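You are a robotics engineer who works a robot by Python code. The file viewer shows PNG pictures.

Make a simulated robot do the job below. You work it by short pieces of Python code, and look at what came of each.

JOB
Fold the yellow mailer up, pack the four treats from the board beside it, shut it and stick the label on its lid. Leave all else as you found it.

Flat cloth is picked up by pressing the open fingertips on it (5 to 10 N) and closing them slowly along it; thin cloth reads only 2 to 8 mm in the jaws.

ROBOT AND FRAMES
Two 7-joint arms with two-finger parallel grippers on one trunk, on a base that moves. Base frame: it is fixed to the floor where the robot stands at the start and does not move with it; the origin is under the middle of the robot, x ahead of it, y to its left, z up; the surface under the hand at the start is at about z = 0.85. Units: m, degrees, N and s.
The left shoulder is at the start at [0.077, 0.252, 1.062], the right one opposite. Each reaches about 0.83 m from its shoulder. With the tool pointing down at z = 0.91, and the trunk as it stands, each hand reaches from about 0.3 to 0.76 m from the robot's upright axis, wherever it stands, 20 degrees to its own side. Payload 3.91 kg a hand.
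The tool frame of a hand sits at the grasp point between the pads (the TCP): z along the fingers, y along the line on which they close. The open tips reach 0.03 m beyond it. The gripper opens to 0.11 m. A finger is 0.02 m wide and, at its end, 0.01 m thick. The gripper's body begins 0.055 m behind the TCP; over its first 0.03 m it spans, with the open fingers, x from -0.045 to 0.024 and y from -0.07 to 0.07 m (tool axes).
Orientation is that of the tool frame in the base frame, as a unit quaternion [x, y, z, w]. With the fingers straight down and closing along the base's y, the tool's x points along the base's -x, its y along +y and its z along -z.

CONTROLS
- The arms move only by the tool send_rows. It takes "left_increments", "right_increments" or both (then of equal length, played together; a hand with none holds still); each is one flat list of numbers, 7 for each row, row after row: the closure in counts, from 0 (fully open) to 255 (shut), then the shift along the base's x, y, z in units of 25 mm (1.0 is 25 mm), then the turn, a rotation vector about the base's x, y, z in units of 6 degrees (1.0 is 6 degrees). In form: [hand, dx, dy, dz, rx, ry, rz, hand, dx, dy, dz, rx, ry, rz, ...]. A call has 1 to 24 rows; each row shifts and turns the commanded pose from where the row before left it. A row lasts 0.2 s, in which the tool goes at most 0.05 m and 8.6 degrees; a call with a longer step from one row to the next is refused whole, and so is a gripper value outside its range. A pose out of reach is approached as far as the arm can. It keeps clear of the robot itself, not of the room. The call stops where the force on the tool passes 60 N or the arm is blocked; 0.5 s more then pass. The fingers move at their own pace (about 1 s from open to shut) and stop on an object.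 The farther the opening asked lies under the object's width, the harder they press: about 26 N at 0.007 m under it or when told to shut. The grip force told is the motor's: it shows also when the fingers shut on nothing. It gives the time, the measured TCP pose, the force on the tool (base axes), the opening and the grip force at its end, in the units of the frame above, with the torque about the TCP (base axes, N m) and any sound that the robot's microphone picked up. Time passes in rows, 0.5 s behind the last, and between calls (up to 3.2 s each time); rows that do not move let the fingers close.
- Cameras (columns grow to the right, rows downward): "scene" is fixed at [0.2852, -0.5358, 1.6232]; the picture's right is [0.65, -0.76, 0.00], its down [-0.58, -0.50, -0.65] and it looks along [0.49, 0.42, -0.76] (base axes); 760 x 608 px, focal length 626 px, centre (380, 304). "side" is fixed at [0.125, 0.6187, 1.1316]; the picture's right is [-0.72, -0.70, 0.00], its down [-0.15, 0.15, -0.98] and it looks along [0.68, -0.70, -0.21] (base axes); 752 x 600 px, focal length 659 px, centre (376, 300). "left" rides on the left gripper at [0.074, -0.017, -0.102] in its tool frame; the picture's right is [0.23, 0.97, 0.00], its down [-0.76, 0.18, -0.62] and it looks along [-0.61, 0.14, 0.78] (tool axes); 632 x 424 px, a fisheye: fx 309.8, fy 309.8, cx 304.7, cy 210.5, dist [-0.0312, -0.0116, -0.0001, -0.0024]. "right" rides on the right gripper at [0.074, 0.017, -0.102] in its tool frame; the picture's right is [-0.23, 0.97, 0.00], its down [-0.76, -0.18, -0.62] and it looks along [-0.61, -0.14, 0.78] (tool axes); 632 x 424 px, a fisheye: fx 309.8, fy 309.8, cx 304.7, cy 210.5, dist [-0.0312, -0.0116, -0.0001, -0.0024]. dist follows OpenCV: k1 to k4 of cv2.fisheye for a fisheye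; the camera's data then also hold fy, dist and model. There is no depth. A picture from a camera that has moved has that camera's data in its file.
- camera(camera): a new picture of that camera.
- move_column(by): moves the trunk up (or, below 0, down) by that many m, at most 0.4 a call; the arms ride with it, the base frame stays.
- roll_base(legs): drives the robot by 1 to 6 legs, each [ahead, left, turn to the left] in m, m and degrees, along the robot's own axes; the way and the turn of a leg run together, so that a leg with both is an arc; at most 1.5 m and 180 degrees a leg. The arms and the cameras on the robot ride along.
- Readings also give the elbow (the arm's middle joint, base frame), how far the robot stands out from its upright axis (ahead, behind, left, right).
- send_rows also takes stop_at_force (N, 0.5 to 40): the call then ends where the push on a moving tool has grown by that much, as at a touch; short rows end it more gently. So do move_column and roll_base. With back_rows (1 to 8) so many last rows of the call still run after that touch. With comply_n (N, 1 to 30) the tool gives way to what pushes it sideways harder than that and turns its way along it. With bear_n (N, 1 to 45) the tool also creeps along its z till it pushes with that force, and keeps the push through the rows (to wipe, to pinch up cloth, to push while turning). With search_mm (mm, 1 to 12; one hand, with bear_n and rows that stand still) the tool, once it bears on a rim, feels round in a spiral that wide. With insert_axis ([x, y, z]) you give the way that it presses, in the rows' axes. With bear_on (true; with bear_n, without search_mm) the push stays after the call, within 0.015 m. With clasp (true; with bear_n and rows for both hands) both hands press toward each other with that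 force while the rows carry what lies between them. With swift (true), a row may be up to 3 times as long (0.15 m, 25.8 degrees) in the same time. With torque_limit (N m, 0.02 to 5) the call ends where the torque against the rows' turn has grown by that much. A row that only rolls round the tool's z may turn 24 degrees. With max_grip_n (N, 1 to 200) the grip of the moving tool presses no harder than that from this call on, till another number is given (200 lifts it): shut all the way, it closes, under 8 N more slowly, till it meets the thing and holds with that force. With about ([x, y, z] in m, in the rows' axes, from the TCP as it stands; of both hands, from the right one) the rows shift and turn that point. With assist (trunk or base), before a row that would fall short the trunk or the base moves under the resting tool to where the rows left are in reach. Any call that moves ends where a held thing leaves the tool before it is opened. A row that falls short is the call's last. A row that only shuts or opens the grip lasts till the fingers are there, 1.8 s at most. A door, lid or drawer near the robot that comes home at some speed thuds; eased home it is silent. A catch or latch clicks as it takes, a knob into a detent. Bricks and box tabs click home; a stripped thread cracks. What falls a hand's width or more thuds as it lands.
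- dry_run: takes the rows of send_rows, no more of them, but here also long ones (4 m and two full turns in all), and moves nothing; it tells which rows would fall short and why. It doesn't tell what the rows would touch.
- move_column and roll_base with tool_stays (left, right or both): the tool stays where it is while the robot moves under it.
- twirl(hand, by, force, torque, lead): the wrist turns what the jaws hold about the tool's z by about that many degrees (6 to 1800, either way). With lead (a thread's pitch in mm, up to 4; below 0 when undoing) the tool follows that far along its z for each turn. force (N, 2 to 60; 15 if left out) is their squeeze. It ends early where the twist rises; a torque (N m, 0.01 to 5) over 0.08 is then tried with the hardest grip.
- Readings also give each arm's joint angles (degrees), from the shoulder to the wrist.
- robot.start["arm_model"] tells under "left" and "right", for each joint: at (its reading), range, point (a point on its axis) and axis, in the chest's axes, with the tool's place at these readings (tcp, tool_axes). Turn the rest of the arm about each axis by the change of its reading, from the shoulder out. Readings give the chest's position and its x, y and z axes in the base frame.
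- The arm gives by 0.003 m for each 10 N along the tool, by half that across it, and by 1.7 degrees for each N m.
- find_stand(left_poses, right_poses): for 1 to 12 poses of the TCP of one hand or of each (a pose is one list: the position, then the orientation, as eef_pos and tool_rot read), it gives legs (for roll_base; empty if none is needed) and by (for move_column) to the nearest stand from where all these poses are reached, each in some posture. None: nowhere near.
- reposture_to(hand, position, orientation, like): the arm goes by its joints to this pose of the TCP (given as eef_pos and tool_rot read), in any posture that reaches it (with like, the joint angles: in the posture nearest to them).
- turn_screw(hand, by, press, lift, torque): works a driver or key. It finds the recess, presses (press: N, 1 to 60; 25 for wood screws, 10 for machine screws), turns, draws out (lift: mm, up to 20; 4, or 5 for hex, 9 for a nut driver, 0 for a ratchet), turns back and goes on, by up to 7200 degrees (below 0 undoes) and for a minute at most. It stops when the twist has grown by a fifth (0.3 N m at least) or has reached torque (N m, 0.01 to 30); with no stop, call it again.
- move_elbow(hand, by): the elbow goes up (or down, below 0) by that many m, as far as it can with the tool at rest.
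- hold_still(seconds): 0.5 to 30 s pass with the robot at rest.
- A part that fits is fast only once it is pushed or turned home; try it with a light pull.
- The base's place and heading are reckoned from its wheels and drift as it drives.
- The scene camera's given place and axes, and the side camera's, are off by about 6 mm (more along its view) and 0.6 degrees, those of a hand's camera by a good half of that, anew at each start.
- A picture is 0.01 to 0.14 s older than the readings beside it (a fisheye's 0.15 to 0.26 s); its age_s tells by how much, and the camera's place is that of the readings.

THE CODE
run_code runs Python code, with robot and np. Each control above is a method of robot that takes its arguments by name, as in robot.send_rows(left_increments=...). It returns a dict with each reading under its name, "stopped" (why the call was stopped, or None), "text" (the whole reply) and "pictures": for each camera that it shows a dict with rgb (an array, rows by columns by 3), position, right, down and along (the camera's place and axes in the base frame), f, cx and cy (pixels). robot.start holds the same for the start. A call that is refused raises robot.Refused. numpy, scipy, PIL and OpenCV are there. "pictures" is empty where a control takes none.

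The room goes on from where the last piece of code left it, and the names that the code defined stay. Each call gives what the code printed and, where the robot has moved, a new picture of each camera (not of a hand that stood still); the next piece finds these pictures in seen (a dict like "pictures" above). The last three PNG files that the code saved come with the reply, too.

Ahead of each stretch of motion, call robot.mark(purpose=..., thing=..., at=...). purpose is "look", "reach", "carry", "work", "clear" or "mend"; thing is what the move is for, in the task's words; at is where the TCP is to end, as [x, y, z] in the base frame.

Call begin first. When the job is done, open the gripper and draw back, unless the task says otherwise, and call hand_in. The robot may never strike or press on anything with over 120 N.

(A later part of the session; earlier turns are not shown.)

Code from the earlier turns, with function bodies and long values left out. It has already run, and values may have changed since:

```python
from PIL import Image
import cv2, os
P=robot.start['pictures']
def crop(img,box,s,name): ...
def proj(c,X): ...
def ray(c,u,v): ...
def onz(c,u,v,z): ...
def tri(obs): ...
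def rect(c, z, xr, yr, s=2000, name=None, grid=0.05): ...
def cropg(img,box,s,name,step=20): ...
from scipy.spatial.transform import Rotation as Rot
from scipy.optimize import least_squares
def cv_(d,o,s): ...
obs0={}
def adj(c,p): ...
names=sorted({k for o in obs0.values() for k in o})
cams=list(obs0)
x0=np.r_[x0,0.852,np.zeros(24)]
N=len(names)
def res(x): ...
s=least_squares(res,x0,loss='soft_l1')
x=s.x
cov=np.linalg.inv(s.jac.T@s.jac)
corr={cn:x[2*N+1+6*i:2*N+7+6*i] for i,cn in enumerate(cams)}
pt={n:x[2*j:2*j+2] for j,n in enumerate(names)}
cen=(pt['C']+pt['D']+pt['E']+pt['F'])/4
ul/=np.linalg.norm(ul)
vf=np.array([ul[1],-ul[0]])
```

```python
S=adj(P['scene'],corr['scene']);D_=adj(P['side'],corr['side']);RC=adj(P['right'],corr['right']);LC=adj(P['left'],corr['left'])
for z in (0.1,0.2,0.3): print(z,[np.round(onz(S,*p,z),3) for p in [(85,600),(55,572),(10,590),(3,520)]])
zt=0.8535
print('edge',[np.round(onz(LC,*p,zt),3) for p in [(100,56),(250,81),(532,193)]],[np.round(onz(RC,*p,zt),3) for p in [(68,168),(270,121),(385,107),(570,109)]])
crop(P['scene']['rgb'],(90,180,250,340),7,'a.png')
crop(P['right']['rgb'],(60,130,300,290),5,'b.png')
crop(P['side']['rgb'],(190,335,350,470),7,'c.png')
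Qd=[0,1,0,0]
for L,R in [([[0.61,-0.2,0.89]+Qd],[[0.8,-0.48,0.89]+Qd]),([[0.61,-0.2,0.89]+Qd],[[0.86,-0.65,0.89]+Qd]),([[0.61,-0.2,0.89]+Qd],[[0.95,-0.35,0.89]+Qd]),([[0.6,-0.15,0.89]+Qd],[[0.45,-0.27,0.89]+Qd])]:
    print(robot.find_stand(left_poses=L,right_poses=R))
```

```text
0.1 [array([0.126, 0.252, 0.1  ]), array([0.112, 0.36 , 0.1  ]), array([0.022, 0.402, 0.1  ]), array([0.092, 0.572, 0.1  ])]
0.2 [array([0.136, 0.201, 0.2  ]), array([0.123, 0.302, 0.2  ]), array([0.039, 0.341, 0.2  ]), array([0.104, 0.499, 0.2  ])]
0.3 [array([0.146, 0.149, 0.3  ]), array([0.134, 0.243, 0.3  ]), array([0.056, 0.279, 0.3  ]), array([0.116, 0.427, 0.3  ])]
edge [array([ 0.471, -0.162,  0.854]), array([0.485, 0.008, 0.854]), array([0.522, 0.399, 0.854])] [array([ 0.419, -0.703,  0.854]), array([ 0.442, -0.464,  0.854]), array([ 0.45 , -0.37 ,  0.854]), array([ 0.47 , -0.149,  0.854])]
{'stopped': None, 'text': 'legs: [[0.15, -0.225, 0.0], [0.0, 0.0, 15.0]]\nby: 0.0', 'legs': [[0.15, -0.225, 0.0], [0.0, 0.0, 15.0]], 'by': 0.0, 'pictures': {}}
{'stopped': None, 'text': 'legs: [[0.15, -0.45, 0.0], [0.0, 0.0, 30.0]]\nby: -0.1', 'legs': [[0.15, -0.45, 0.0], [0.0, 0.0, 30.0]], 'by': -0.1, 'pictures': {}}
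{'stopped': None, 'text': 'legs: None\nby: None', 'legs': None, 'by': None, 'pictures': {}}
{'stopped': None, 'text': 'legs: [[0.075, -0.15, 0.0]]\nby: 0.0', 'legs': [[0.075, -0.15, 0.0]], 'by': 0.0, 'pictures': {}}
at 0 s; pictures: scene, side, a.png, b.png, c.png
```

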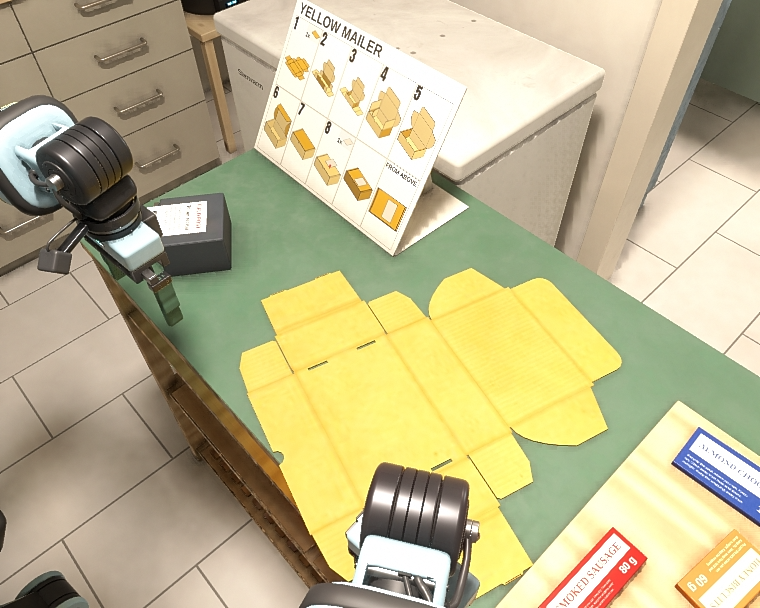

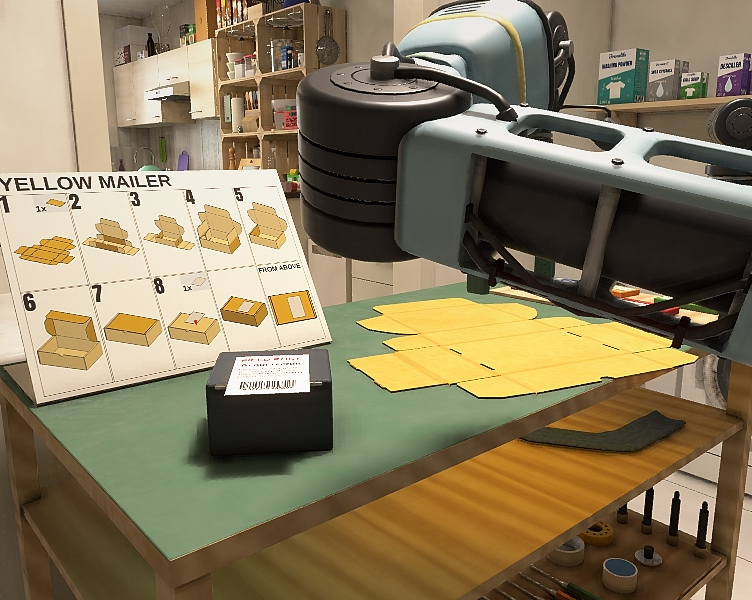

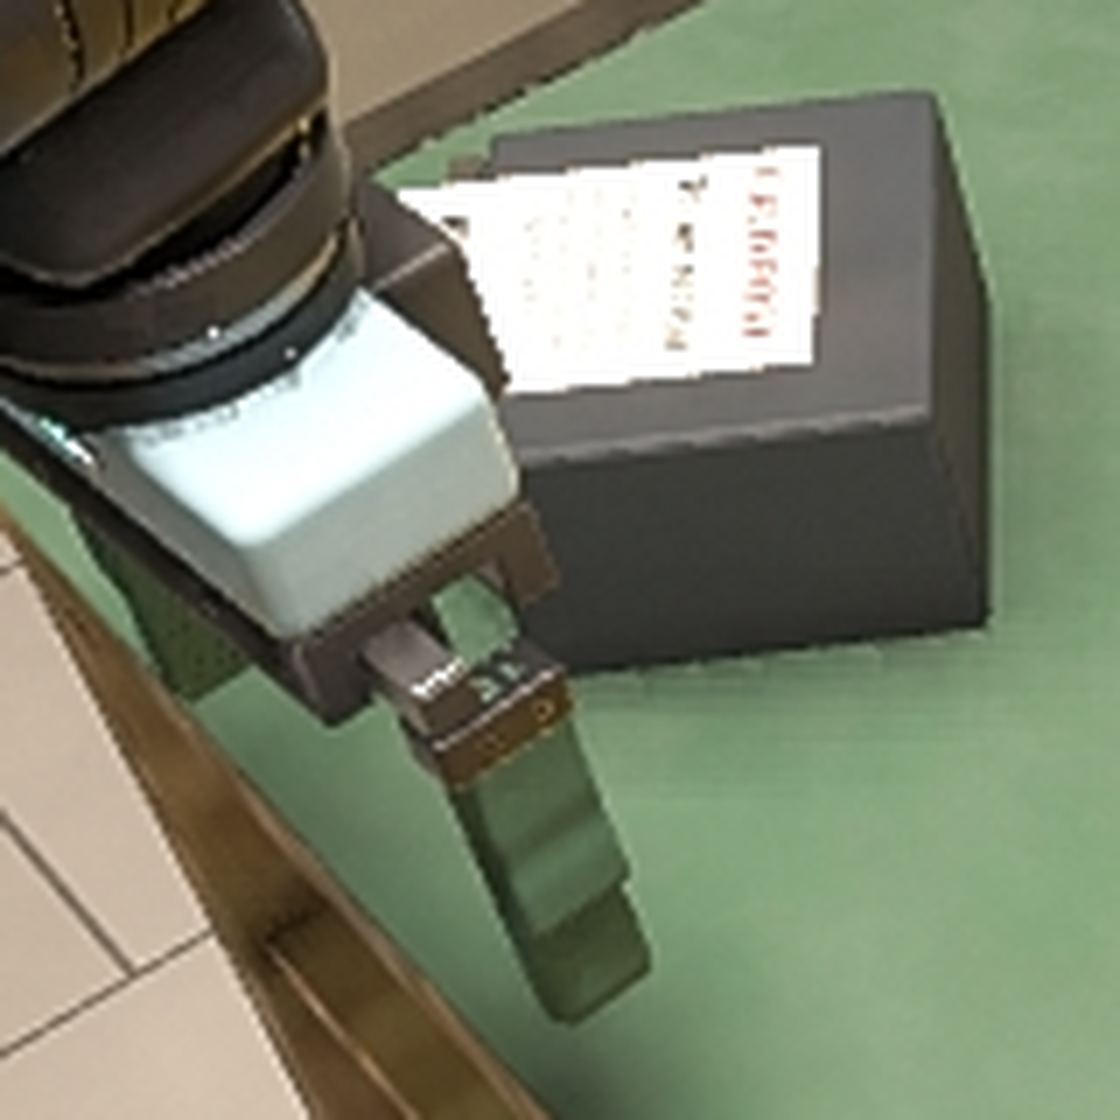

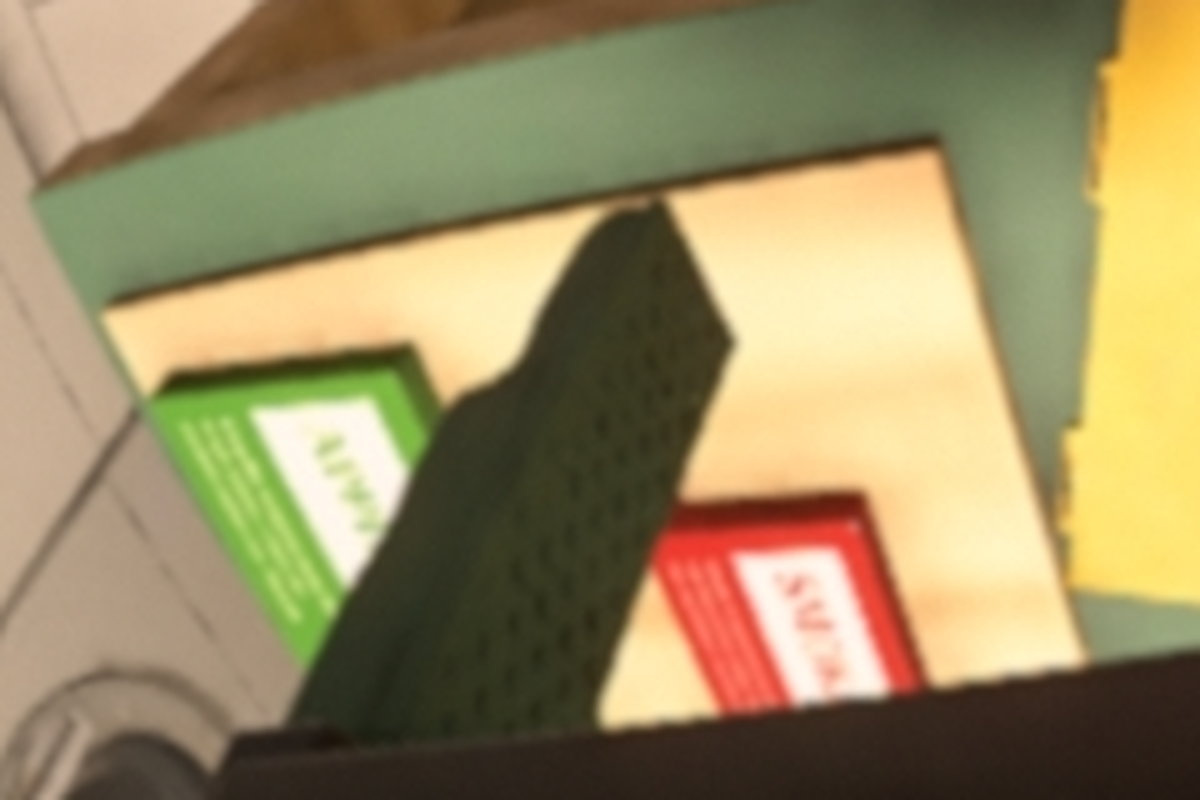

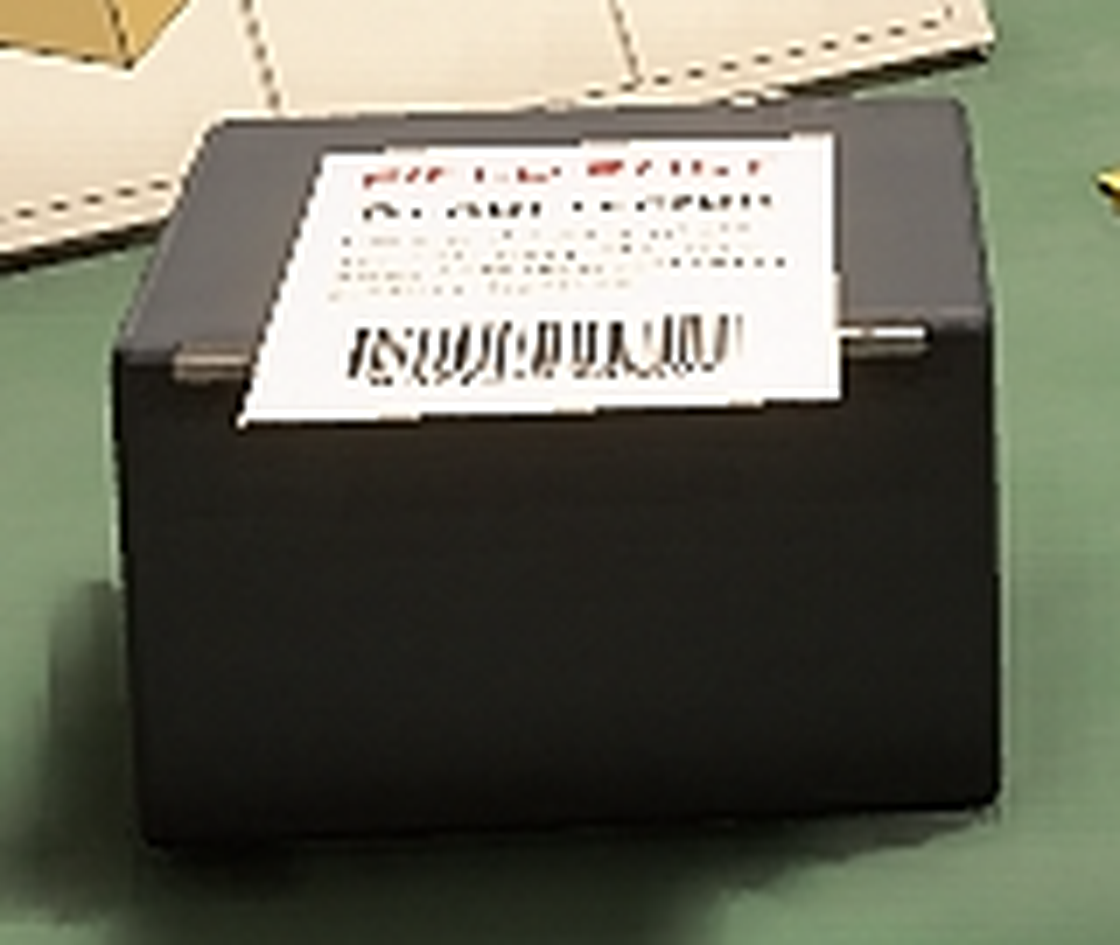

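```python
AM=robot.start['arm_model']
def fk(hand,q,full=False):
    m=AM[hand];T=np.eye(4);pts=[];axs=[]
    for i in range(7):
        p=np.array(m['point'][i]);a=np.array(m['axis'][i]);a=a/np.linalg.norm(a)
        pts.append(T[:3,:3]@p+T[:3,3]);axs.append(T[:3,:3]@a)
        R=Rot.from_rotvec(a*np.radians(q[i]-m['at'][i])).as_matrix()
        Ti=np.eye(4);Ti[:3,:3]=R;Ti[:3,3]=p-R@p;T=T@Ti
    p=T[:3,:3]@np.array(m['tcp'])+T[:3,3];R=T[:3,:3]@np.array(m['tool_axes']).T
    return (p,R,np.array(pts),np.array(axs)) if full else (p,R)
st=robot.start
Cp=np.array(st['chest position']);CR=np.array(st['chest axes']).T
for h in('left','right'):
    p,R,pts,axs=fk(h,st[h+'_joint angles'],True)
    print(Cp+CR@p,np.round(CR@R,3));print(np.round(Cp+pts@CR.T,3))
# finger profile
def tool_pose(r,h): return np.array(r[h+'_eef_pos']),Rot.from_quat(r[h+'_tool_rot']).as_matrix()
p,R=tool_pose(st,'right')
def on_tool_plane(c,p,R,u,v,ax,val):
    o=R.T@(c['position']-p);d=R.T@ray(c,u,v);return o+d*(val-o[ax])/d[ax]
for q in [(662,198),(735,342),(615,215),(585,245),(530,335),(520,368),(465,395),(400,500),(295,715)]:
    u,v=60+q[0]/5-.5,130+q[1]/5-.5
    print(q,np.round(on_tool_plane(RC,p,R,u,v,0,0.01)*1000,1),np.round(on_tool_plane(RC,p,R,u,v,1,-0.055)*1000,1))
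for q in [(616,291),(622,430),(665,283),(700,300),(755,372),(820,388),(1025,645)]:
    u,v=260+q[0]/4-.5,50+q[1]/4-.5
    print(q,np.round(on_tool_plane(RC,p,R,u,v,0,0.01)*1000,1),np.round(on_tool_plane(RC,p,R,u,v,1,0.055)*1000,1))
```

```text
[0.47769293 0.05732362 1.03695883] [[-1.     0.001 -0.001]
 [ 0.001  1.     0.   ]
 [ 0.001  0.    -1.   ]]
[[0.077 0.182 1.062]
 [0.077 0.252 1.062]
 [0.169 0.286 1.08 ]
 [0.393 0.338 1.132]
 [0.439 0.253 1.166]
 [0.478 0.057 1.227]
 [0.478 0.057 1.172]]
[ 0.42971038 -0.43241714  0.9879291 ] [[-1.    -0.     0.002]
 [-0.     1.     0.002]
 [-0.002  0.002 -1.   ]]
[[ 0.077 -0.182  1.062]
 [ 0.077 -0.252  1.062]
 [ 0.089 -0.344  1.101]
 [ 0.145 -0.552  1.194]
 [ 0.246 -0.53   1.197]
 [ 0.429 -0.433  1.178]
 [ 0.429 -0.433  1.123]]
(662, 198) [ 10.  -58.7  32.4] [ 13.1 -55.   25.9]
(735, 342) [ 10.  -40.4   0.5] [ -6.  -55.   26.3]
(615, 215) [ 10.  -64.4  31.4] [ 17.3 -55.   16.1]
(585, 245) [ 10.  -66.3  26.3] [ 18.6 -55.    8.9]
(530, 335) [ 10.  -66.8  10.4] [ 18.9 -55.   -5.4]
(520, 368) [ 10.  -65.6   4.7] [ 18.1 -55.   -8.9]
(465, 395) [ 10.  -71.4   2.4] [ 21.7 -55.  -17. ]
(400, 500) [ 10.  -72.4 -12.4] [ 22.3 -55.  -29.8]
(295, 715) [ 10.  -72.  -37.8] [ 22.  -55.  -50.1]
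(616, 291) [10.  56.9 31.9] [13.2 55.  25.2]
(622, 430) [10.  47.4 -0. ] [-6.3 55.  26.3]
(665, 283) [10.  63.5 32.1] [21.9 55.   6.9]
(700, 300) [10.  65.9 26. ] [24.4 55.  -3.2]
(755, 372) [10.  65.1  7.1] [ 23.6  55.  -16.4]
(820, 388) [10.  70.6  1.8] [ 28.8  55.  -29.1]
(1025, 645) [ 10.   70.8 -40.7] [ 29.   55.  -59.2]
at 0 s; pictures: none, as the robot has not moved
```

```python
def Rz(d): return Rot.from_euler('z',d,degrees=True).as_matrix()
def Rx(d): return Rot.from_euler('x',d,degrees=True).as_matrix()
def Ry(d): return Rot.from_euler('y',d,degrees=True).as_matrix()
RD=np.diag([-1.,1,-1])
class Fr:
    def __init__(s,x,y,z,yaw): s.o=np.array([x,y,z],float);s.yaw=yaw;s.R=Rz(yaw)
    def p(s,a,b=None,z=None):
        v=np.array(a if b is None else [a,b,z],float);return s.o+v/1000@s.R.T
    def inv(s,X): return (np.asarray(X)-s.o)@s.R*1000
    def r(s,R): return s.R@R
B=Fr(0.6102,-0.2242,0.8535,-20.9)
last=robot.start
def pose(h,r=None): return tool_pose(r or last,h)
def incs(p0,R0,seq):
    out=[]
    for p,R,g in seq:
        out+=[float(g)]+list((p-p0)/0.025)+list(np.degrees(Rot.from_matrix(R@R0.T).as_rotvec())/6)
        p0,R0=p,R
    return [float(v) for v in out]
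def dry(stand=None,**seqs):
    kw={}
    for h,seq in seqs.items():
        if stand is not None:
            Rs=Rz(stand[2]);o=np.array([stand[0],stand[1],0]);rb=last['robot x, y, heading'];Rc=Rz(rb[2]);oc=np.array([rb[0],rb[1],0])
            seq=[(oc+Rc@Rs.T@(p-o),Rc@Rs.T@R,g) for p,R,g in seq]
        kw[h+'_increments']=incs(*pose(h),seq)
    try: return robot.dry_run(**kw)['text']
    except robot.Refused as e: return 'refused '+str(e)
def tip2tcp(F,tip,R,off=(0,0,30)): # tool point off (mm) at box point tip
    return F.p(np.array(tip,float)-R@np.array(off,float)),F.r(R)
stand=list(B.p(-520,-30,0)[:2])+[-20.9];print(stand)
# camera to the right: tool x=-b ; camera to the left: tool x=+b
RcR=Rz(90)@RD;RcL=Rz(-90)@RD
print(np.round(RcR),np.round(RcL))
print('L hold',dry(stand,left=[(*tip2tcp(B,(10,60,60),RcL),255),(*tip2tcp(B,(10,60,2),RcL),255),(*tip2tcp(B,(-78,-35,30),RcL),255)]))
print('L hold camR',dry(stand,left=[(*tip2tcp(B,(10,60,60),RcR),255),(*tip2tcp(B,(10,60,2),RcR),255),(*tip2tcp(B,(-78,-35,30),RcR),255)]))
for t in (30,45,60):
    R1=Ry(-t)@RcR
    print('R front',t,dry(stand,right=[(*tip2tcp(B,(-190,-100,30),R1),255),(*tip2tcp(B,(-140,-100,-15),R1),255),(*tip2tcp(B,(-110,-100,30),Ry(-t/2)@RcR),255),(*tip2tcp(B,(-70,-100,40),RcR),255)]))
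```

```text
[np.float64(0.11371153337347584), np.float64(-0.06672237458342581), -20.9]
[[-0. -1.  0.]
 [-1.  0.  0.]
 [ 0.  0. -1.]] [[-0.  1.  0.]
 [ 1.  0.  0.]
 [ 0.  0. -1.]]
L hold left hand would fall short: row 1, 2, 3 (row 1: joint 7 at its end (1 is at the shoulder); short by 0.032 m and 25.0 degrees; another posture of the arm reaches the last pose; with assist the robot looks for a place from which the rows are in reach)
L hold camR every row is in reach
R front 30 right hand would fall short: row 1, 2, 3, 4 (row 1: joint 4 at its end (1 is at the shoulder); short by 0.189 m and 46.0 degrees; another posture of the arm reaches the last pose; with assist the robot looks for a place from which the rows are in reach)
R front 45 right hand would fall short: row 1, 2, 3, 4 (row 1: joint 4 at its end (1 is at the shoulder); short by 0.231 m and 57.0 degrees; another posture of the arm reaches the last pose; with assist the robot looks for a place from which the rows are in reach)
R front 60 right hand would fall short: row 1, 2, 3, 4 (row 1: joint 4 at its end (1 is at the shoulder); short by 0.257 m and 67.0 degrees; another posture of the arm reaches the last pose; with assist the robot looks for a place from which the rows are in reach)
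at 0 s; pictures: scene, side
```

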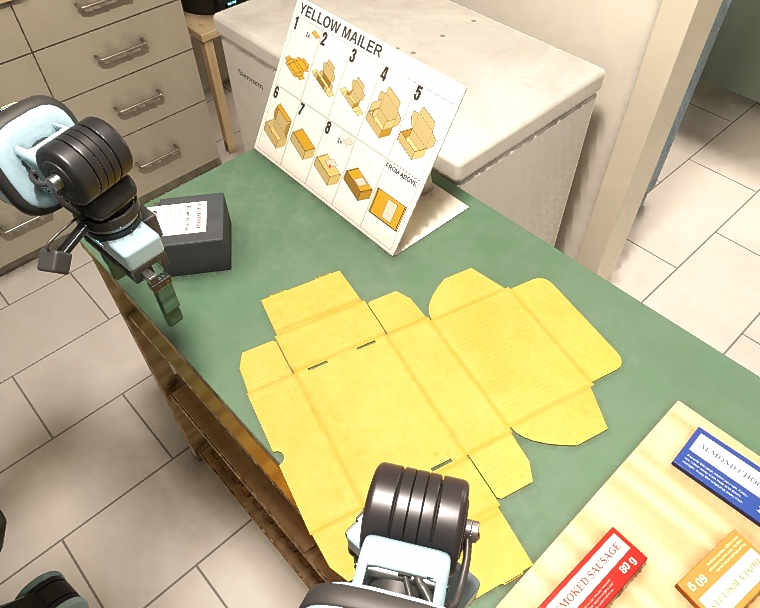

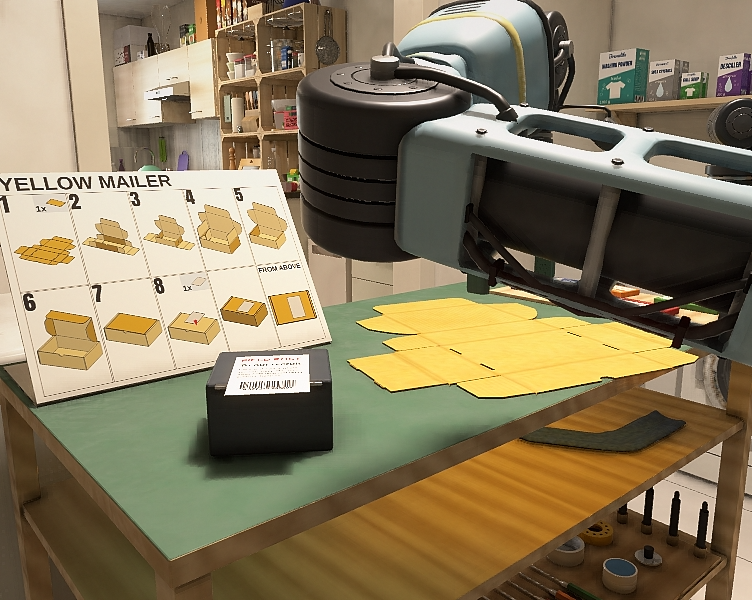

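```python
def ik(hand,p,R,q0,chest=None,w=0.02,stand=None):
    cp,cr=chest if chest else (np.array(last['chest position']),np.array(last['chest axes']).T)
    if stand is not None:
        Rs=Rz(stand[2]);cp=np.array([stand[0],stand[1],stand[3] if len(stand)>3 else 0])+Rs@Cp;cr=Rs@CR
    pt_=cr.T@(p-cp);Rt=cr.T@R;rg=np.array(AM[hand]['range'])
    q=np.array(q0,float);mid=rg.mean(1);hw=(rg[:,1]-rg[:,0])/2
    for it in range(60):
        pp,RR,pts,axs=fk(hand,q,True)
        e=np.r_[pt_-pp,0.2*Rot.from_matrix(Rt@RR.T).as_rotvec()]
        J=np.vstack([np.cross(axs,pp-pts).T,0.2*axs.T])
        Jp=J.T@np.linalg.inv(J@J.T+1e-4*np.eye(6))
        u=(q-mid)/hw;gr=-np.sign(u)*np.maximum(np.abs(u)-0.7,0)*1.0
        el=(cp+cr@pts[3])
        dq=Jp@e+(np.eye(7)-Jp@J)@gr*(0.5 if it<45 else 0)
        dq=np.degrees(dq);m=np.abs(dq).max()
        if m>10:dq*=10/m
        q=np.clip(q+dq,rg[:,0],rg[:,1])
        if np.linalg.norm(e)<2e-4 and m<0.2:break
    pp,RR,pts,axs=fk(hand,q,True)
    err=(np.linalg.norm(pt_-pp),np.degrees(np.linalg.norm(Rot.from_matrix(Rt@RR.T).as_rotvec())))
    return q,err,cp+pts@cr.T
def track(hand,seq,stand=None,q=None,n=4,p0R0=None):
    q=np.array(last[hand+'_joint angles'] if q is None else q,float)
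    for p,R,*_ in seq:
        q,err,pts=ik(hand,p,R,q,stand=stand)
        print(hand[0],np.round(q).astype(int),'err %.0fmm %.1f'%(err[0]*1000,err[1]),'elbow',np.round(pts[3],2),'wrist',np.round(pts[5],2))
    return q
for j4 in (2,20,60,100,120,144):
    q=list(AM['right']['at']);q[3]=j4;_,_,pts,_=fk('right',q,True);print(j4,round(np.linalg.norm(pts[5]-pts[1]),3))
for d in (520,580):
  stand=list(B.p(-d,0,0)[:2])+[-20.9];print(d,stand)
  for t in (30,45):
    R1=Ry(-t)@RcR
    track('right',[tip2tcp(B,(-150,-300,100),Rz(45)@RD),tip2tcp(B,(-190,-100,30),R1),tip2tcp(B,(-140,-100,-15),R1),tip2tcp(B,(-70,-100,40),RcR)],stand)
```

```text
2 0.641
20 0.641
60 0.584
100 0.458
120 0.373
144 0.256
520 [np.float64(0.12441367335306464), np.float64(-0.03869624035379493), -20.9]
r [ 11 121  34 132 118 -77   9] err 0mm 0.0 elbow [ 0.09 -0.59  1.23] wrist [ 0.36 -0.45  1.17]
r [-42 147  82 144  72 -96  39] err 79mm 18.3 elbow [ 0.32 -0.55  1.14] wrist [ 0.36 -0.25  1.09]
r [-52 147  77 144  58 -95  29] err 34mm 7.0 elbow [ 0.33 -0.55  1.08] wrist [ 0.36 -0.25  1.03]
r [-41 147  79 113 103 -83 -10] err 15mm 2.5 elbow [ 0.32 -0.55  1.14] wrist [ 0.51 -0.31  1.12]
r [ 11 121  34 132 118 -77   9] err 0mm 0.0 elbow [ 0.09 -0.59  1.23] wrist [ 0.36 -0.45  1.17]
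r [ -48  147   76  144   55 -115   51] err 140mm 33.7 elbow [ 0.32 -0.55  1.11] wrist [ 0.36 -0.25  1.04]
r [ -64  147   75  144   35 -114   31] err 81mm 16.2 elbow [ 0.32 -0.55  1.02] wrist [ 0.34 -0.25  0.98]
r [-41 147  79 113 103 -83 -10] err 15mm 2.5 elbow [ 0.32 -0.55  1.14] wrist [ 0.51 -0.31  1.12]
580 [np.float64(0.06836140489380294), np.float64(-0.017291960394617445), -20.9]
r [ -3 124  44 120 116 -80   5] err 0mm 0.0 elbow [ 0.08 -0.58  1.22] wrist [ 0.36 -0.45  1.17]
r [-42 147  79 144  68 -90  27] err 22mm 4.6 elbow [ 0.26 -0.53  1.14] wrist [ 0.3  -0.23  1.08]
r [-49 147  74 136  58 -85  19] err 15mm 2.5 elbow [ 0.27 -0.53  1.1 ] wrist [ 0.34 -0.24  1.03]
r [-44 147  81 100 102 -86 -19] err 39mm 5.4 elbow [ 0.26 -0.53  1.13] wrist [ 0.5  -0.34  1.12]
r [ -3 124  44 120 116 -80   5] err 0mm 0.0 elbow [ 0.08 -0.58  1.22] wrist [ 0.36 -0.45  1.17]
r [ -51  147   78  144   48 -107   34] err 76mm 15.9 elbow [ 0.27 -0.53  1.09] wrist [ 0.3  -0.23  1.04]
r [ -57  147   73  142   36 -100   25] err 29mm 4.5 elbow [ 0.27 -0.53  1.06] wrist [ 0.3  -0.23  0.99]
r [-44 147  81 100 102 -86 -19] err 39mm 5.4 elbow [ 0.26 -0.53  1.13] wrist [ 0.5  -0.34  1.12]
at 0 s; pictures: none, as the robot has not moved
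```

```python
M=np.diag([1.,-1,1])
def mir(R): # mirror a tool orientation left-right, keeping x,z
    Q=M@R;Q[:,1]*=-1;return Q
keysR=[((-190,-100,30),Ry(-30)@RcR),((-140,-100,-15),Ry(-30)@RcR),((-70,-100,40),RcR),((0,-250,120),Rx(45)@RD),((170,-140,50),Rz(-25)@Rx(65)@RD),((110,-140,130),Ry(-60)@Rx(75)@RD),((40,-140,130),Ry(-100)@Rx(90)@Ry(0)@RD),((100,-170,40),Rx(50)@RD),((-100,-170,40),Rx(50)@RD),((-50,-260,10),Rx(45)@RD),((-20,-130,130),RD),((-20,-110,20),RD),((-78,-40,30),RcR)]
keysL=[((0,60,60),RcL),((0,60,2),RcL),((-78,30,30),RcL),((-120,30,90),RcL),((100,170,40),Rx(-50)@RD),((-100,170,40),Rx(-50)@RD),((-50,260,10),Rx(-45)@RD),((-20,130,130),RD),((-20,110,20),RD)]
stand=list(B.p(-560,0,0)[:2])+[-20.9];print(stand)
print('right natural');track('right',[tip2tcp(B,*k) for k in keysR],stand,q=[110,30,75,130,-100,-90,0])
print('right natural2');track('right',[tip2tcp(B,*k) for k in keysR],stand,q=[110,30,-75,130,100,-90,0])
print('left flipped');track('left',[tip2tcp(B,*k) for k in keysL],stand,q=[120,30,-75,96,103,-100,0])
print('left as is');track('left',[tip2tcp(B,k[0],RcR if k[1] is RcL else k[1]) for k in keysL],stand)
```

```text
[np.float64(0.08704549438022335), np.float64(-0.02442672038100993), -20.9]
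right natural
r [  61  -23  -22  130  -97 -115  172] err 185mm 78.9 elbow [ 0.28 -0.22  0.81] wrist [ 0.39 -0.24  1.1 ]
r [  55  -23   -7  131  -76 -115  172] err 191mm 74.1 elbow [ 0.25 -0.21  0.79] wrist [ 0.39 -0.31  1.05]
r [  92  -23   24  100 -100 -115  172] err 291mm 48.4 elbow [ 0.38 -0.28  0.93] wrist [ 0.48 -0.45  1.16]
r [ 121   -5   53   19 -106 -115  170] err 147mm 157.9 elbow [ 0.38 -0.4   1.08] wrist [ 0.66 -0.54  1.11]
r [ 86   0  14  63  50 -92  28] err 0mm 0.0 elbow [ 0.33 -0.39  0.89] wrist [ 0.58 -0.55  1.  ]
r [ 82  16  -5  71  93 -84 -28] err 0mm 0.0 elbow [ 0.29 -0.46  0.88] wrist [ 0.54 -0.58  1.01]
r [ 77  23 -12  77 116 -84 -72] err 0mm 0.0 elbow [ 0.25 -0.49  0.86] wrist [ 0.52 -0.57  0.98]
r [103  32 -53  58 109 -85  21] err 0mm 0.0 elbow [ 0.28 -0.53  0.98] wrist [ 0.58 -0.58  1.03]
r [ 84  61 -48 115 112 -68  43] err 0mm 0.0 elbow [ 0.11 -0.61  0.97] wrist [ 0.4  -0.5   1.03]
r [ 85  62 -48  98 114 -78  28] err 0mm 0.0 elbow [ 0.11 -0.61  0.97] wrist [ 0.42 -0.59  1.02]
r [144  28 -97  89 109 -93  60] err 0mm 0.0 elbow [ 0.29 -0.51  1.17] wrist [ 0.55 -0.34  1.2 ]
r [ 136   26 -103   93  102  -83   65] err 0mm 0.0 elbow [ 0.31 -0.51  1.13] wrist [ 0.55 -0.32  1.09]
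r [135  19 -99 100 101 -84 -11] err 0mm 0.0 elbow [ 0.34 -0.48  1.13] wrist [ 0.52 -0.23  1.1 ]
right natural2
r [ 142   27 -103  144   70  -88   32] err 20mm 3.5 elbow [ 0.3  -0.51  1.16] wrist [ 0.31 -0.21  1.08]
r [ 135   29 -109  139   59  -84   25] err 0mm 0.0 elbow [ 0.3  -0.52  1.12] wrist [ 0.34 -0.23  1.03]
r [ 137   29 -100  104  102  -84  -17] err 0mm 0.0 elbow [ 0.3  -0.52  1.14] wrist [ 0.51 -0.29  1.11]
r [116  57 -69  86 125 -83  30] err 0mm 0.0 elbow [ 0.17 -0.61  1.05] wrist [ 0.47 -0.6   1.13]
r [101  34 -61  63 118 -51  32] err 0mm 0.0 elbow [ 0.27 -0.54  0.97] wrist [ 0.58 -0.55  1.  ]
r [ 88  31 -31  71 118 -67 -33] err 0mm 0.0 elbow [ 0.25 -0.53  0.92] wrist [ 0.54 -0.58  1.01]
r [ 78  26 -16  77 119 -82 -74] err 0mm 0.0 elbow [ 0.24 -0.5   0.87] wrist [ 0.52 -0.57  0.98]
r [104  32 -55  58 110 -84  21] err 0mm 0.0 elbow [ 0.28 -0.53  0.99] wrist [ 0.58 -0.58  1.03]
r [ 85  62 -50 115 113 -67  43] err 0mm 0.0 elbow [ 0.11 -0.61  0.97] wrist [ 0.4  -0.5   1.03]
r [ 86  62 -50  98 115 -77  28] err 0mm 0.0 elbow [ 0.11 -0.61  0.98] wrist [ 0.42 -0.59  1.02]
r [144  28 -97  89 109 -94  60] err 0mm 0.0 elbow [ 0.29 -0.51  1.17] wrist [ 0.55 -0.34  1.2 ]
r [ 135   26 -103   93  102  -83   65] err 0mm 0.0 elbow [ 0.31 -0.51  1.13] wrist [ 0.55 -0.32  1.09]
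r [135  19 -99 100 102 -84 -11] err 0mm 0.0 elbow [ 0.34 -0.48  1.13] wrist [ 0.52 -0.23  1.1 ]
left flipped
l [ 138   17 -101   82  106  -86  -27] err 0mm 0.0 elbow [0.57 0.13 1.15] wrist [ 0.63 -0.17  1.13]
l [ 133   17 -104   83  102  -81  -26] err 0mm 0.0 elbow [0.57 0.13 1.12] wrist [ 0.63 -0.17  1.08]
l [ 137   17 -101   99  103  -81  -11] err 0mm 0.0 elbow [0.57 0.14 1.14] wrist [ 0.55 -0.17  1.1 ]
l [143  19 -96 105 109 -86  -6] err 0mm 0.0 elbow [0.56 0.15 1.17] wrist [ 0.51 -0.15  1.16]
l [108  34 -65  58 118 -80  19] err 0mm 0.0 elbow [0.57 0.23 1.  ] wrist [0.82 0.06 1.03]
l [ 95  65 -62 115 117 -62  40] err 0mm 0.0 elbow [0.5 0.4 1. ] wrist [0.64 0.13 1.03]
l [ 95  65 -62  98 119 -73  25] err 0mm 0.0 elbow [0.49 0.4  1.  ] wrist [0.71 0.18 1.02]
l [144  28 -97  89 109 -94  60] err 0mm 0.0 elbow [0.56 0.2  1.17] wrist [ 0.64 -0.1   1.2 ]
l [ 135   26 -103   93  102  -83   64] err 0mm 0.0 elbow [0.58 0.19 1.13] wrist [ 0.63 -0.11  1.09]
left as is
l [ 138   17 -101   82  -74   86  -27] err 0mm 0.0 elbow [0.57 0.13 1.15] wrist [ 0.63 -0.17  1.13]
l [ 133   17 -104   83  -78   81  -26] err 0mm 0.0 elbow [0.57 0.13 1.12] wrist [ 0.63 -0.17  1.08]
l [ 137   17 -101   99  -77   81  -11] err 0mm 0.0 elbow [0.57 0.14 1.14] wrist [ 0.55 -0.17  1.1 ]
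l [143  19 -96 105 -71  86  -6] err 0mm 0.0 elbow [0.56 0.15 1.17] wrist [ 0.51 -0.15  1.16]
l [ 104   32  -56   58  -69   84 -160] err 0mm 0.0 elbow [0.57 0.23 0.99] wrist [0.82 0.06 1.03]
l [  78   58  -40  115  -71   72 -135] err 0mm 0.0 elbow [0.49 0.38 0.95] wrist [0.64 0.13 1.03]
l [  77   57  -35   98  -72   84 -150] err 0mm 0.0 elbow [0.49 0.38 0.94] wrist [0.71 0.18 1.02]
l [ 144   28  -97   89  -71   94 -120] err 0mm 0.0 elbow [0.56 0.2  1.17] wrist [ 0.64 -0.1   1.2 ]
l [ 136   26 -103   93  -78   83 -116] err 0mm 0.0 elbow [0.58 0.19 1.13] wrist [ 0.63 -0.11  1.09]
at 0 s; pictures: none, as the robot has not moved
```

```python
# hand camera corrections kept in the tool frame
hc={}
for h in('left','right'):
    p,R=tool_pose(robot.start,h);c=corr[h];hc[h]=np.r_[R.T@c[:3],R.T@c[3:]]
def cam(name,pics=None,r=None):
    c=(pics or seen)[name]
    if name in('scene','side'): return adj(c,corr[name])
    p,R=pose(name,r);return adj(c,np.r_[R@hc[name][:3],R@hc[name][3:]])
def show(r,hands=('left','right')):
    print('t',r.get('time_s'),'stopped',r['stopped'])
    for h in hands:
        if h+'_eef_pos' in r:
            p,R=tool_pose(r,h)
            print(h,'tcp',np.round(B.inv(p),1),'tip',np.round(B.inv(p+R[:,2]*0.03),1),'z',np.round(B.R.T@R[:,2],2),'F',np.round(B.R.T@np.array(r[h+'_ft_force']),1),'T',np.round(B.R.T@np.array(r[h+'_ft_torque']),2),'w',r[h+'_grip_width'],'g',r[h+'_grasp_force'],'q',np.round(r[h+'_joint angles']).astype(int),'el',np.round(r[h+'_elbow'],2))
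    for l in r['text'].split('\n'):
        if not l.startswith(('left_','right_','time_s','trunk','robot x','stands','chest')): print('  >',l)
robot.mark(purpose='reach',thing='yellow mailer',at=[0.54,-0.135,1.036])
last=robot.roll_base(legs=[[0.075,-0.008,-21.1]])
print(last['text'])
```

```text
time_s: 1.6
left_eef_pos: [0.5355, -0.1371, 1.0375]
left_tool_rot: [0.181, 0.983, 0.0, 0.001]
left_ft_force: [0.1, 0.8, -0.6]
left_ft_torque: [-0.01, -0.01, -0.02]
left_grip_width: 0.1099
left_grasp_force: 0.1
left_joint angles: [133.3, 20.0, -75.5, 95.5, -77.3, 106.9, -101.2]
left_elbow: [0.5551, 0.1549, 1.1313]
right_eef_pos: [0.3158, -0.5761, 0.9882]
right_tool_rot: [0.181, 0.984, 0.0, 0.0]
right_ft_force: [0.1, -0.4, 0.2]
right_ft_torque: [0.01, 0.03, -0.01]
right_grip_width: 0.1099
right_grasp_force: 0.1
right_joint angles: [15.9, 114.0, 21.2, 111.1, 112.7, -84.7, 27.9]
right_elbow: [0.0077, -0.5876, 1.1946]
trunk travel left (down, up): [-0.325, 0.189]
robot x, y, heading: [0.0681, -0.0202, -20.7]
stands out: [0.522, 0.312, 0.406, 0.629]
chest position: [0.1238, -0.0411, 1.0723]
chest axes: [[0.791, -0.3002, -0.5332], [0.3547, 0.935, -0.0003], [0.4986, -0.1889, 0.846]]
at 2 s; pictures: scene, right, left, side
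```

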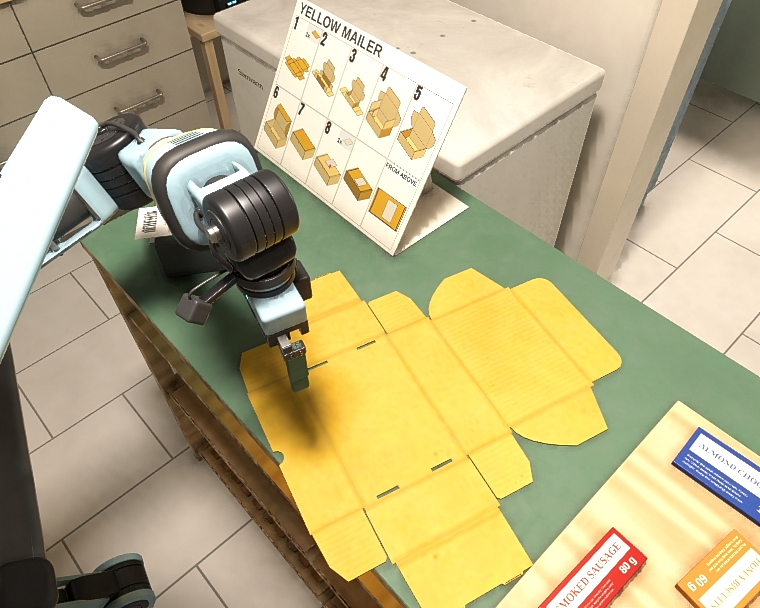

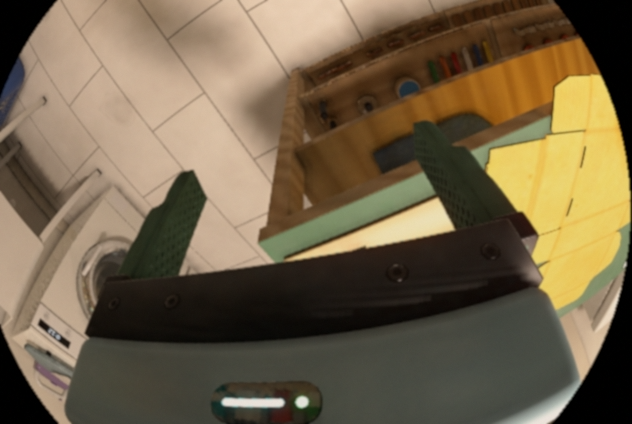

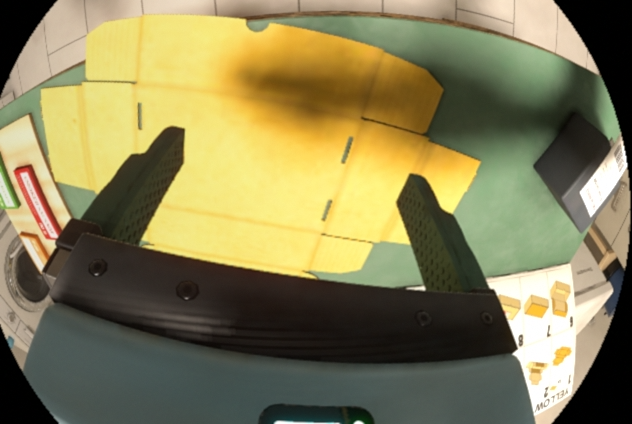

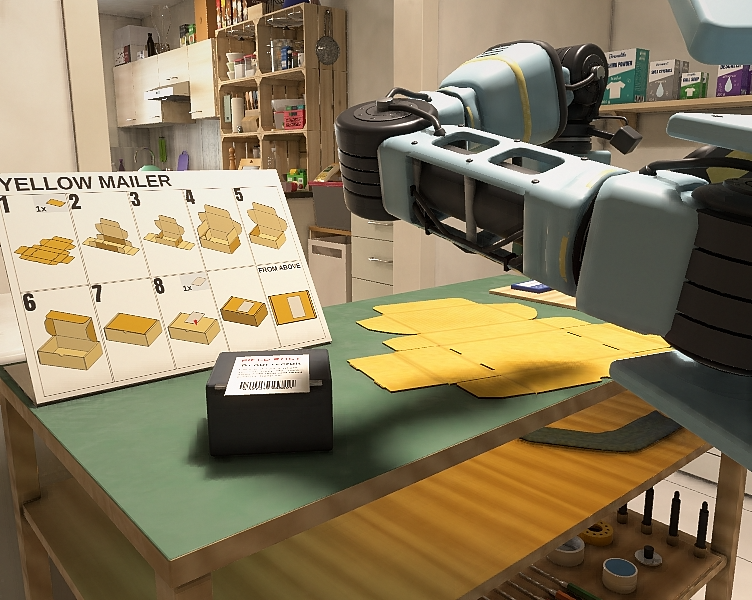

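```python
def Tm(R=np.eye(3),t=(0,0,0)):
    T=np.eye(4);T[:3,:3]=R;T[:3,3]=t;return T
def hinge(p,ax,deg):
    R=Rot.from_rotvec(np.array(ax,float)*np.radians(deg)).as_matrix();p=np.array(p,float);return Tm(R,p-R@p)
TH=2.0
def model(f=0,k=0,lid=0,tuck=0,fl=0,fr=0,kl=0,kr=0,sl=0,sr=0,il=0,ir=0,wl=0,wr=0):
    # polygons in box mm; z=TH is the blank's upper face
    h=1.0;out={}
    def add(n,T,poly): out[n]=np.array([(T@np.array([a,b,TH,1]))[:3] for a,b in poly])
    I=np.eye(4)
    add('base',I,[(-78,-116),(78,-116),(78,116),(-78,116)])
    Tf=hinge((-78,0,h),(0,1,0),f);add('front',Tf,[(-78,-115.5),(-150.4,-115.5),(-150.4,-11),(-140,-5),(-140,5),(-150.4,11),(-150.4,115.5),(-78,115.5)])
    Tk=hinge((78,0,h),(0,-1,0),k);add('back',Tk,[(78,-115.5),(151,-115.5),(151,115.5),(78,115.5)])
    Tl=Tk@hinge((152,0,h),(0,-1,0),lid);add('lid',Tl,[(152,-108),(300,-108),(300,108),(152,108)])
    Tt=Tl@hinge((300,0,h),(0,-1,0),tuck);add('tuck',Tt,[(300,-105),(348,-105),(360,-99),(364,-87),(364,87),(360,99),(348,105),(300,105)])
    for s,n,fe,ke,sw,iw,w in((1,'L',fl,kl,sl,il,wl),(-1,'R',fr,kr,sr,ir,wr)):
        add('fe'+n,Tf@hinge((0,s*114,h),(s,0,0),fe),[(-79.5,s*114),(-79.5,s*186.5),(-133,s*186.5),(-146,s*162),(-149,s*114)])
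        add('ke'+n,Tk@hinge((0,s*114,h),(s,0,0),ke),[(79.5,s*114),(79.5,s*186.5),(133,s*186.5),(146,s*162),(149,s*114)])
        Ts=hinge((0,s*116.5,h),(s,0,0),sw);add('side'+n,Ts,[(-77.5,s*116.5),(-77.5,s*192),(77.5,s*192),(77.5,s*116.5)])
        T1=Ts@hinge((0,s*192,h),(s,0,0),iw/2);T2=T1@hinge((0,s*198,h),(s,0,0),iw/2)
        add('inner'+n,T2,[(-73,s*198),(-70.5,s*271.5),(70.5,s*271.5),(73,s*198)])
        add('wing'+n,Tl@hinge((0,s*108,h),(s,0,0),w),[(153,s*108),(160,s*128),(175,s*147),(195,s*162),(219,s*172.5),(269.5,s*172.5),(296,s*108)])
        for j,(a0,a1) in enumerate(((-55.5,-25),(25,55.5))): add('slot%s%d'%(n,j),I,[(a0,s*111.5),(a1,s*111.5)])
    return out
def overlay(c,F,md,name=None,box=None,s=2,col=(255,0,0),extra=None):
    img=c['rgb'];box=box or (0,0,img.shape[1],img.shape[0])
    im=Image.fromarray(img).crop(box);im=np.array(im.resize((int(im.width*s),int(im.height*s)),Image.BICUBIC))
    for n,poly in md.items():
        pts=[]
        for i in range(len(poly)):
            pts+=list(np.linspace(poly[i],poly[(i+1)%len(poly)],8))
        X=F.p(np.array(pts));d=(X-c['position'])@c['along']
        uv=(proj(c,X)+.5-box[:2])*s-.5
        if (d<=0).any(): continue
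        cv2.polylines(im,[np.round(uv*8).astype(np.int32)],False,col,1,cv2.LINE_AA,3)
    if extra is not None:
        for uv in (proj(c,extra)+.5-box[:2])*s-.5: cv2.circle(im,(int(uv[0]),int(uv[1])),3,(0,0,255),1)
    if name: Image.fromarray(im).save(name)
    return im
def fingers(h,r=None):
    r=r or last;p,R=pose(h,r);w=r[h+'_grip_width']/2
    return np.array([p+R@np.array([x,s*(w+t),0.03]) for s in(1,-1) for x in(-.01,.01) for t in(0,.009)])
overlay(cam('left'),B,model(),'a.png',(0,0,520,300),3,extra=fingers('left'))
overlay(cam('scene'),B,model(),'b.png',(220,250,640,608),3,extra=fingers('left'))
overlay(cam('right'),B,model(),'c.png',(400,50,632,330),4,extra=fingers('right'))
```

```text
at 2 s; pictures: a.png, b.png, c.png
```

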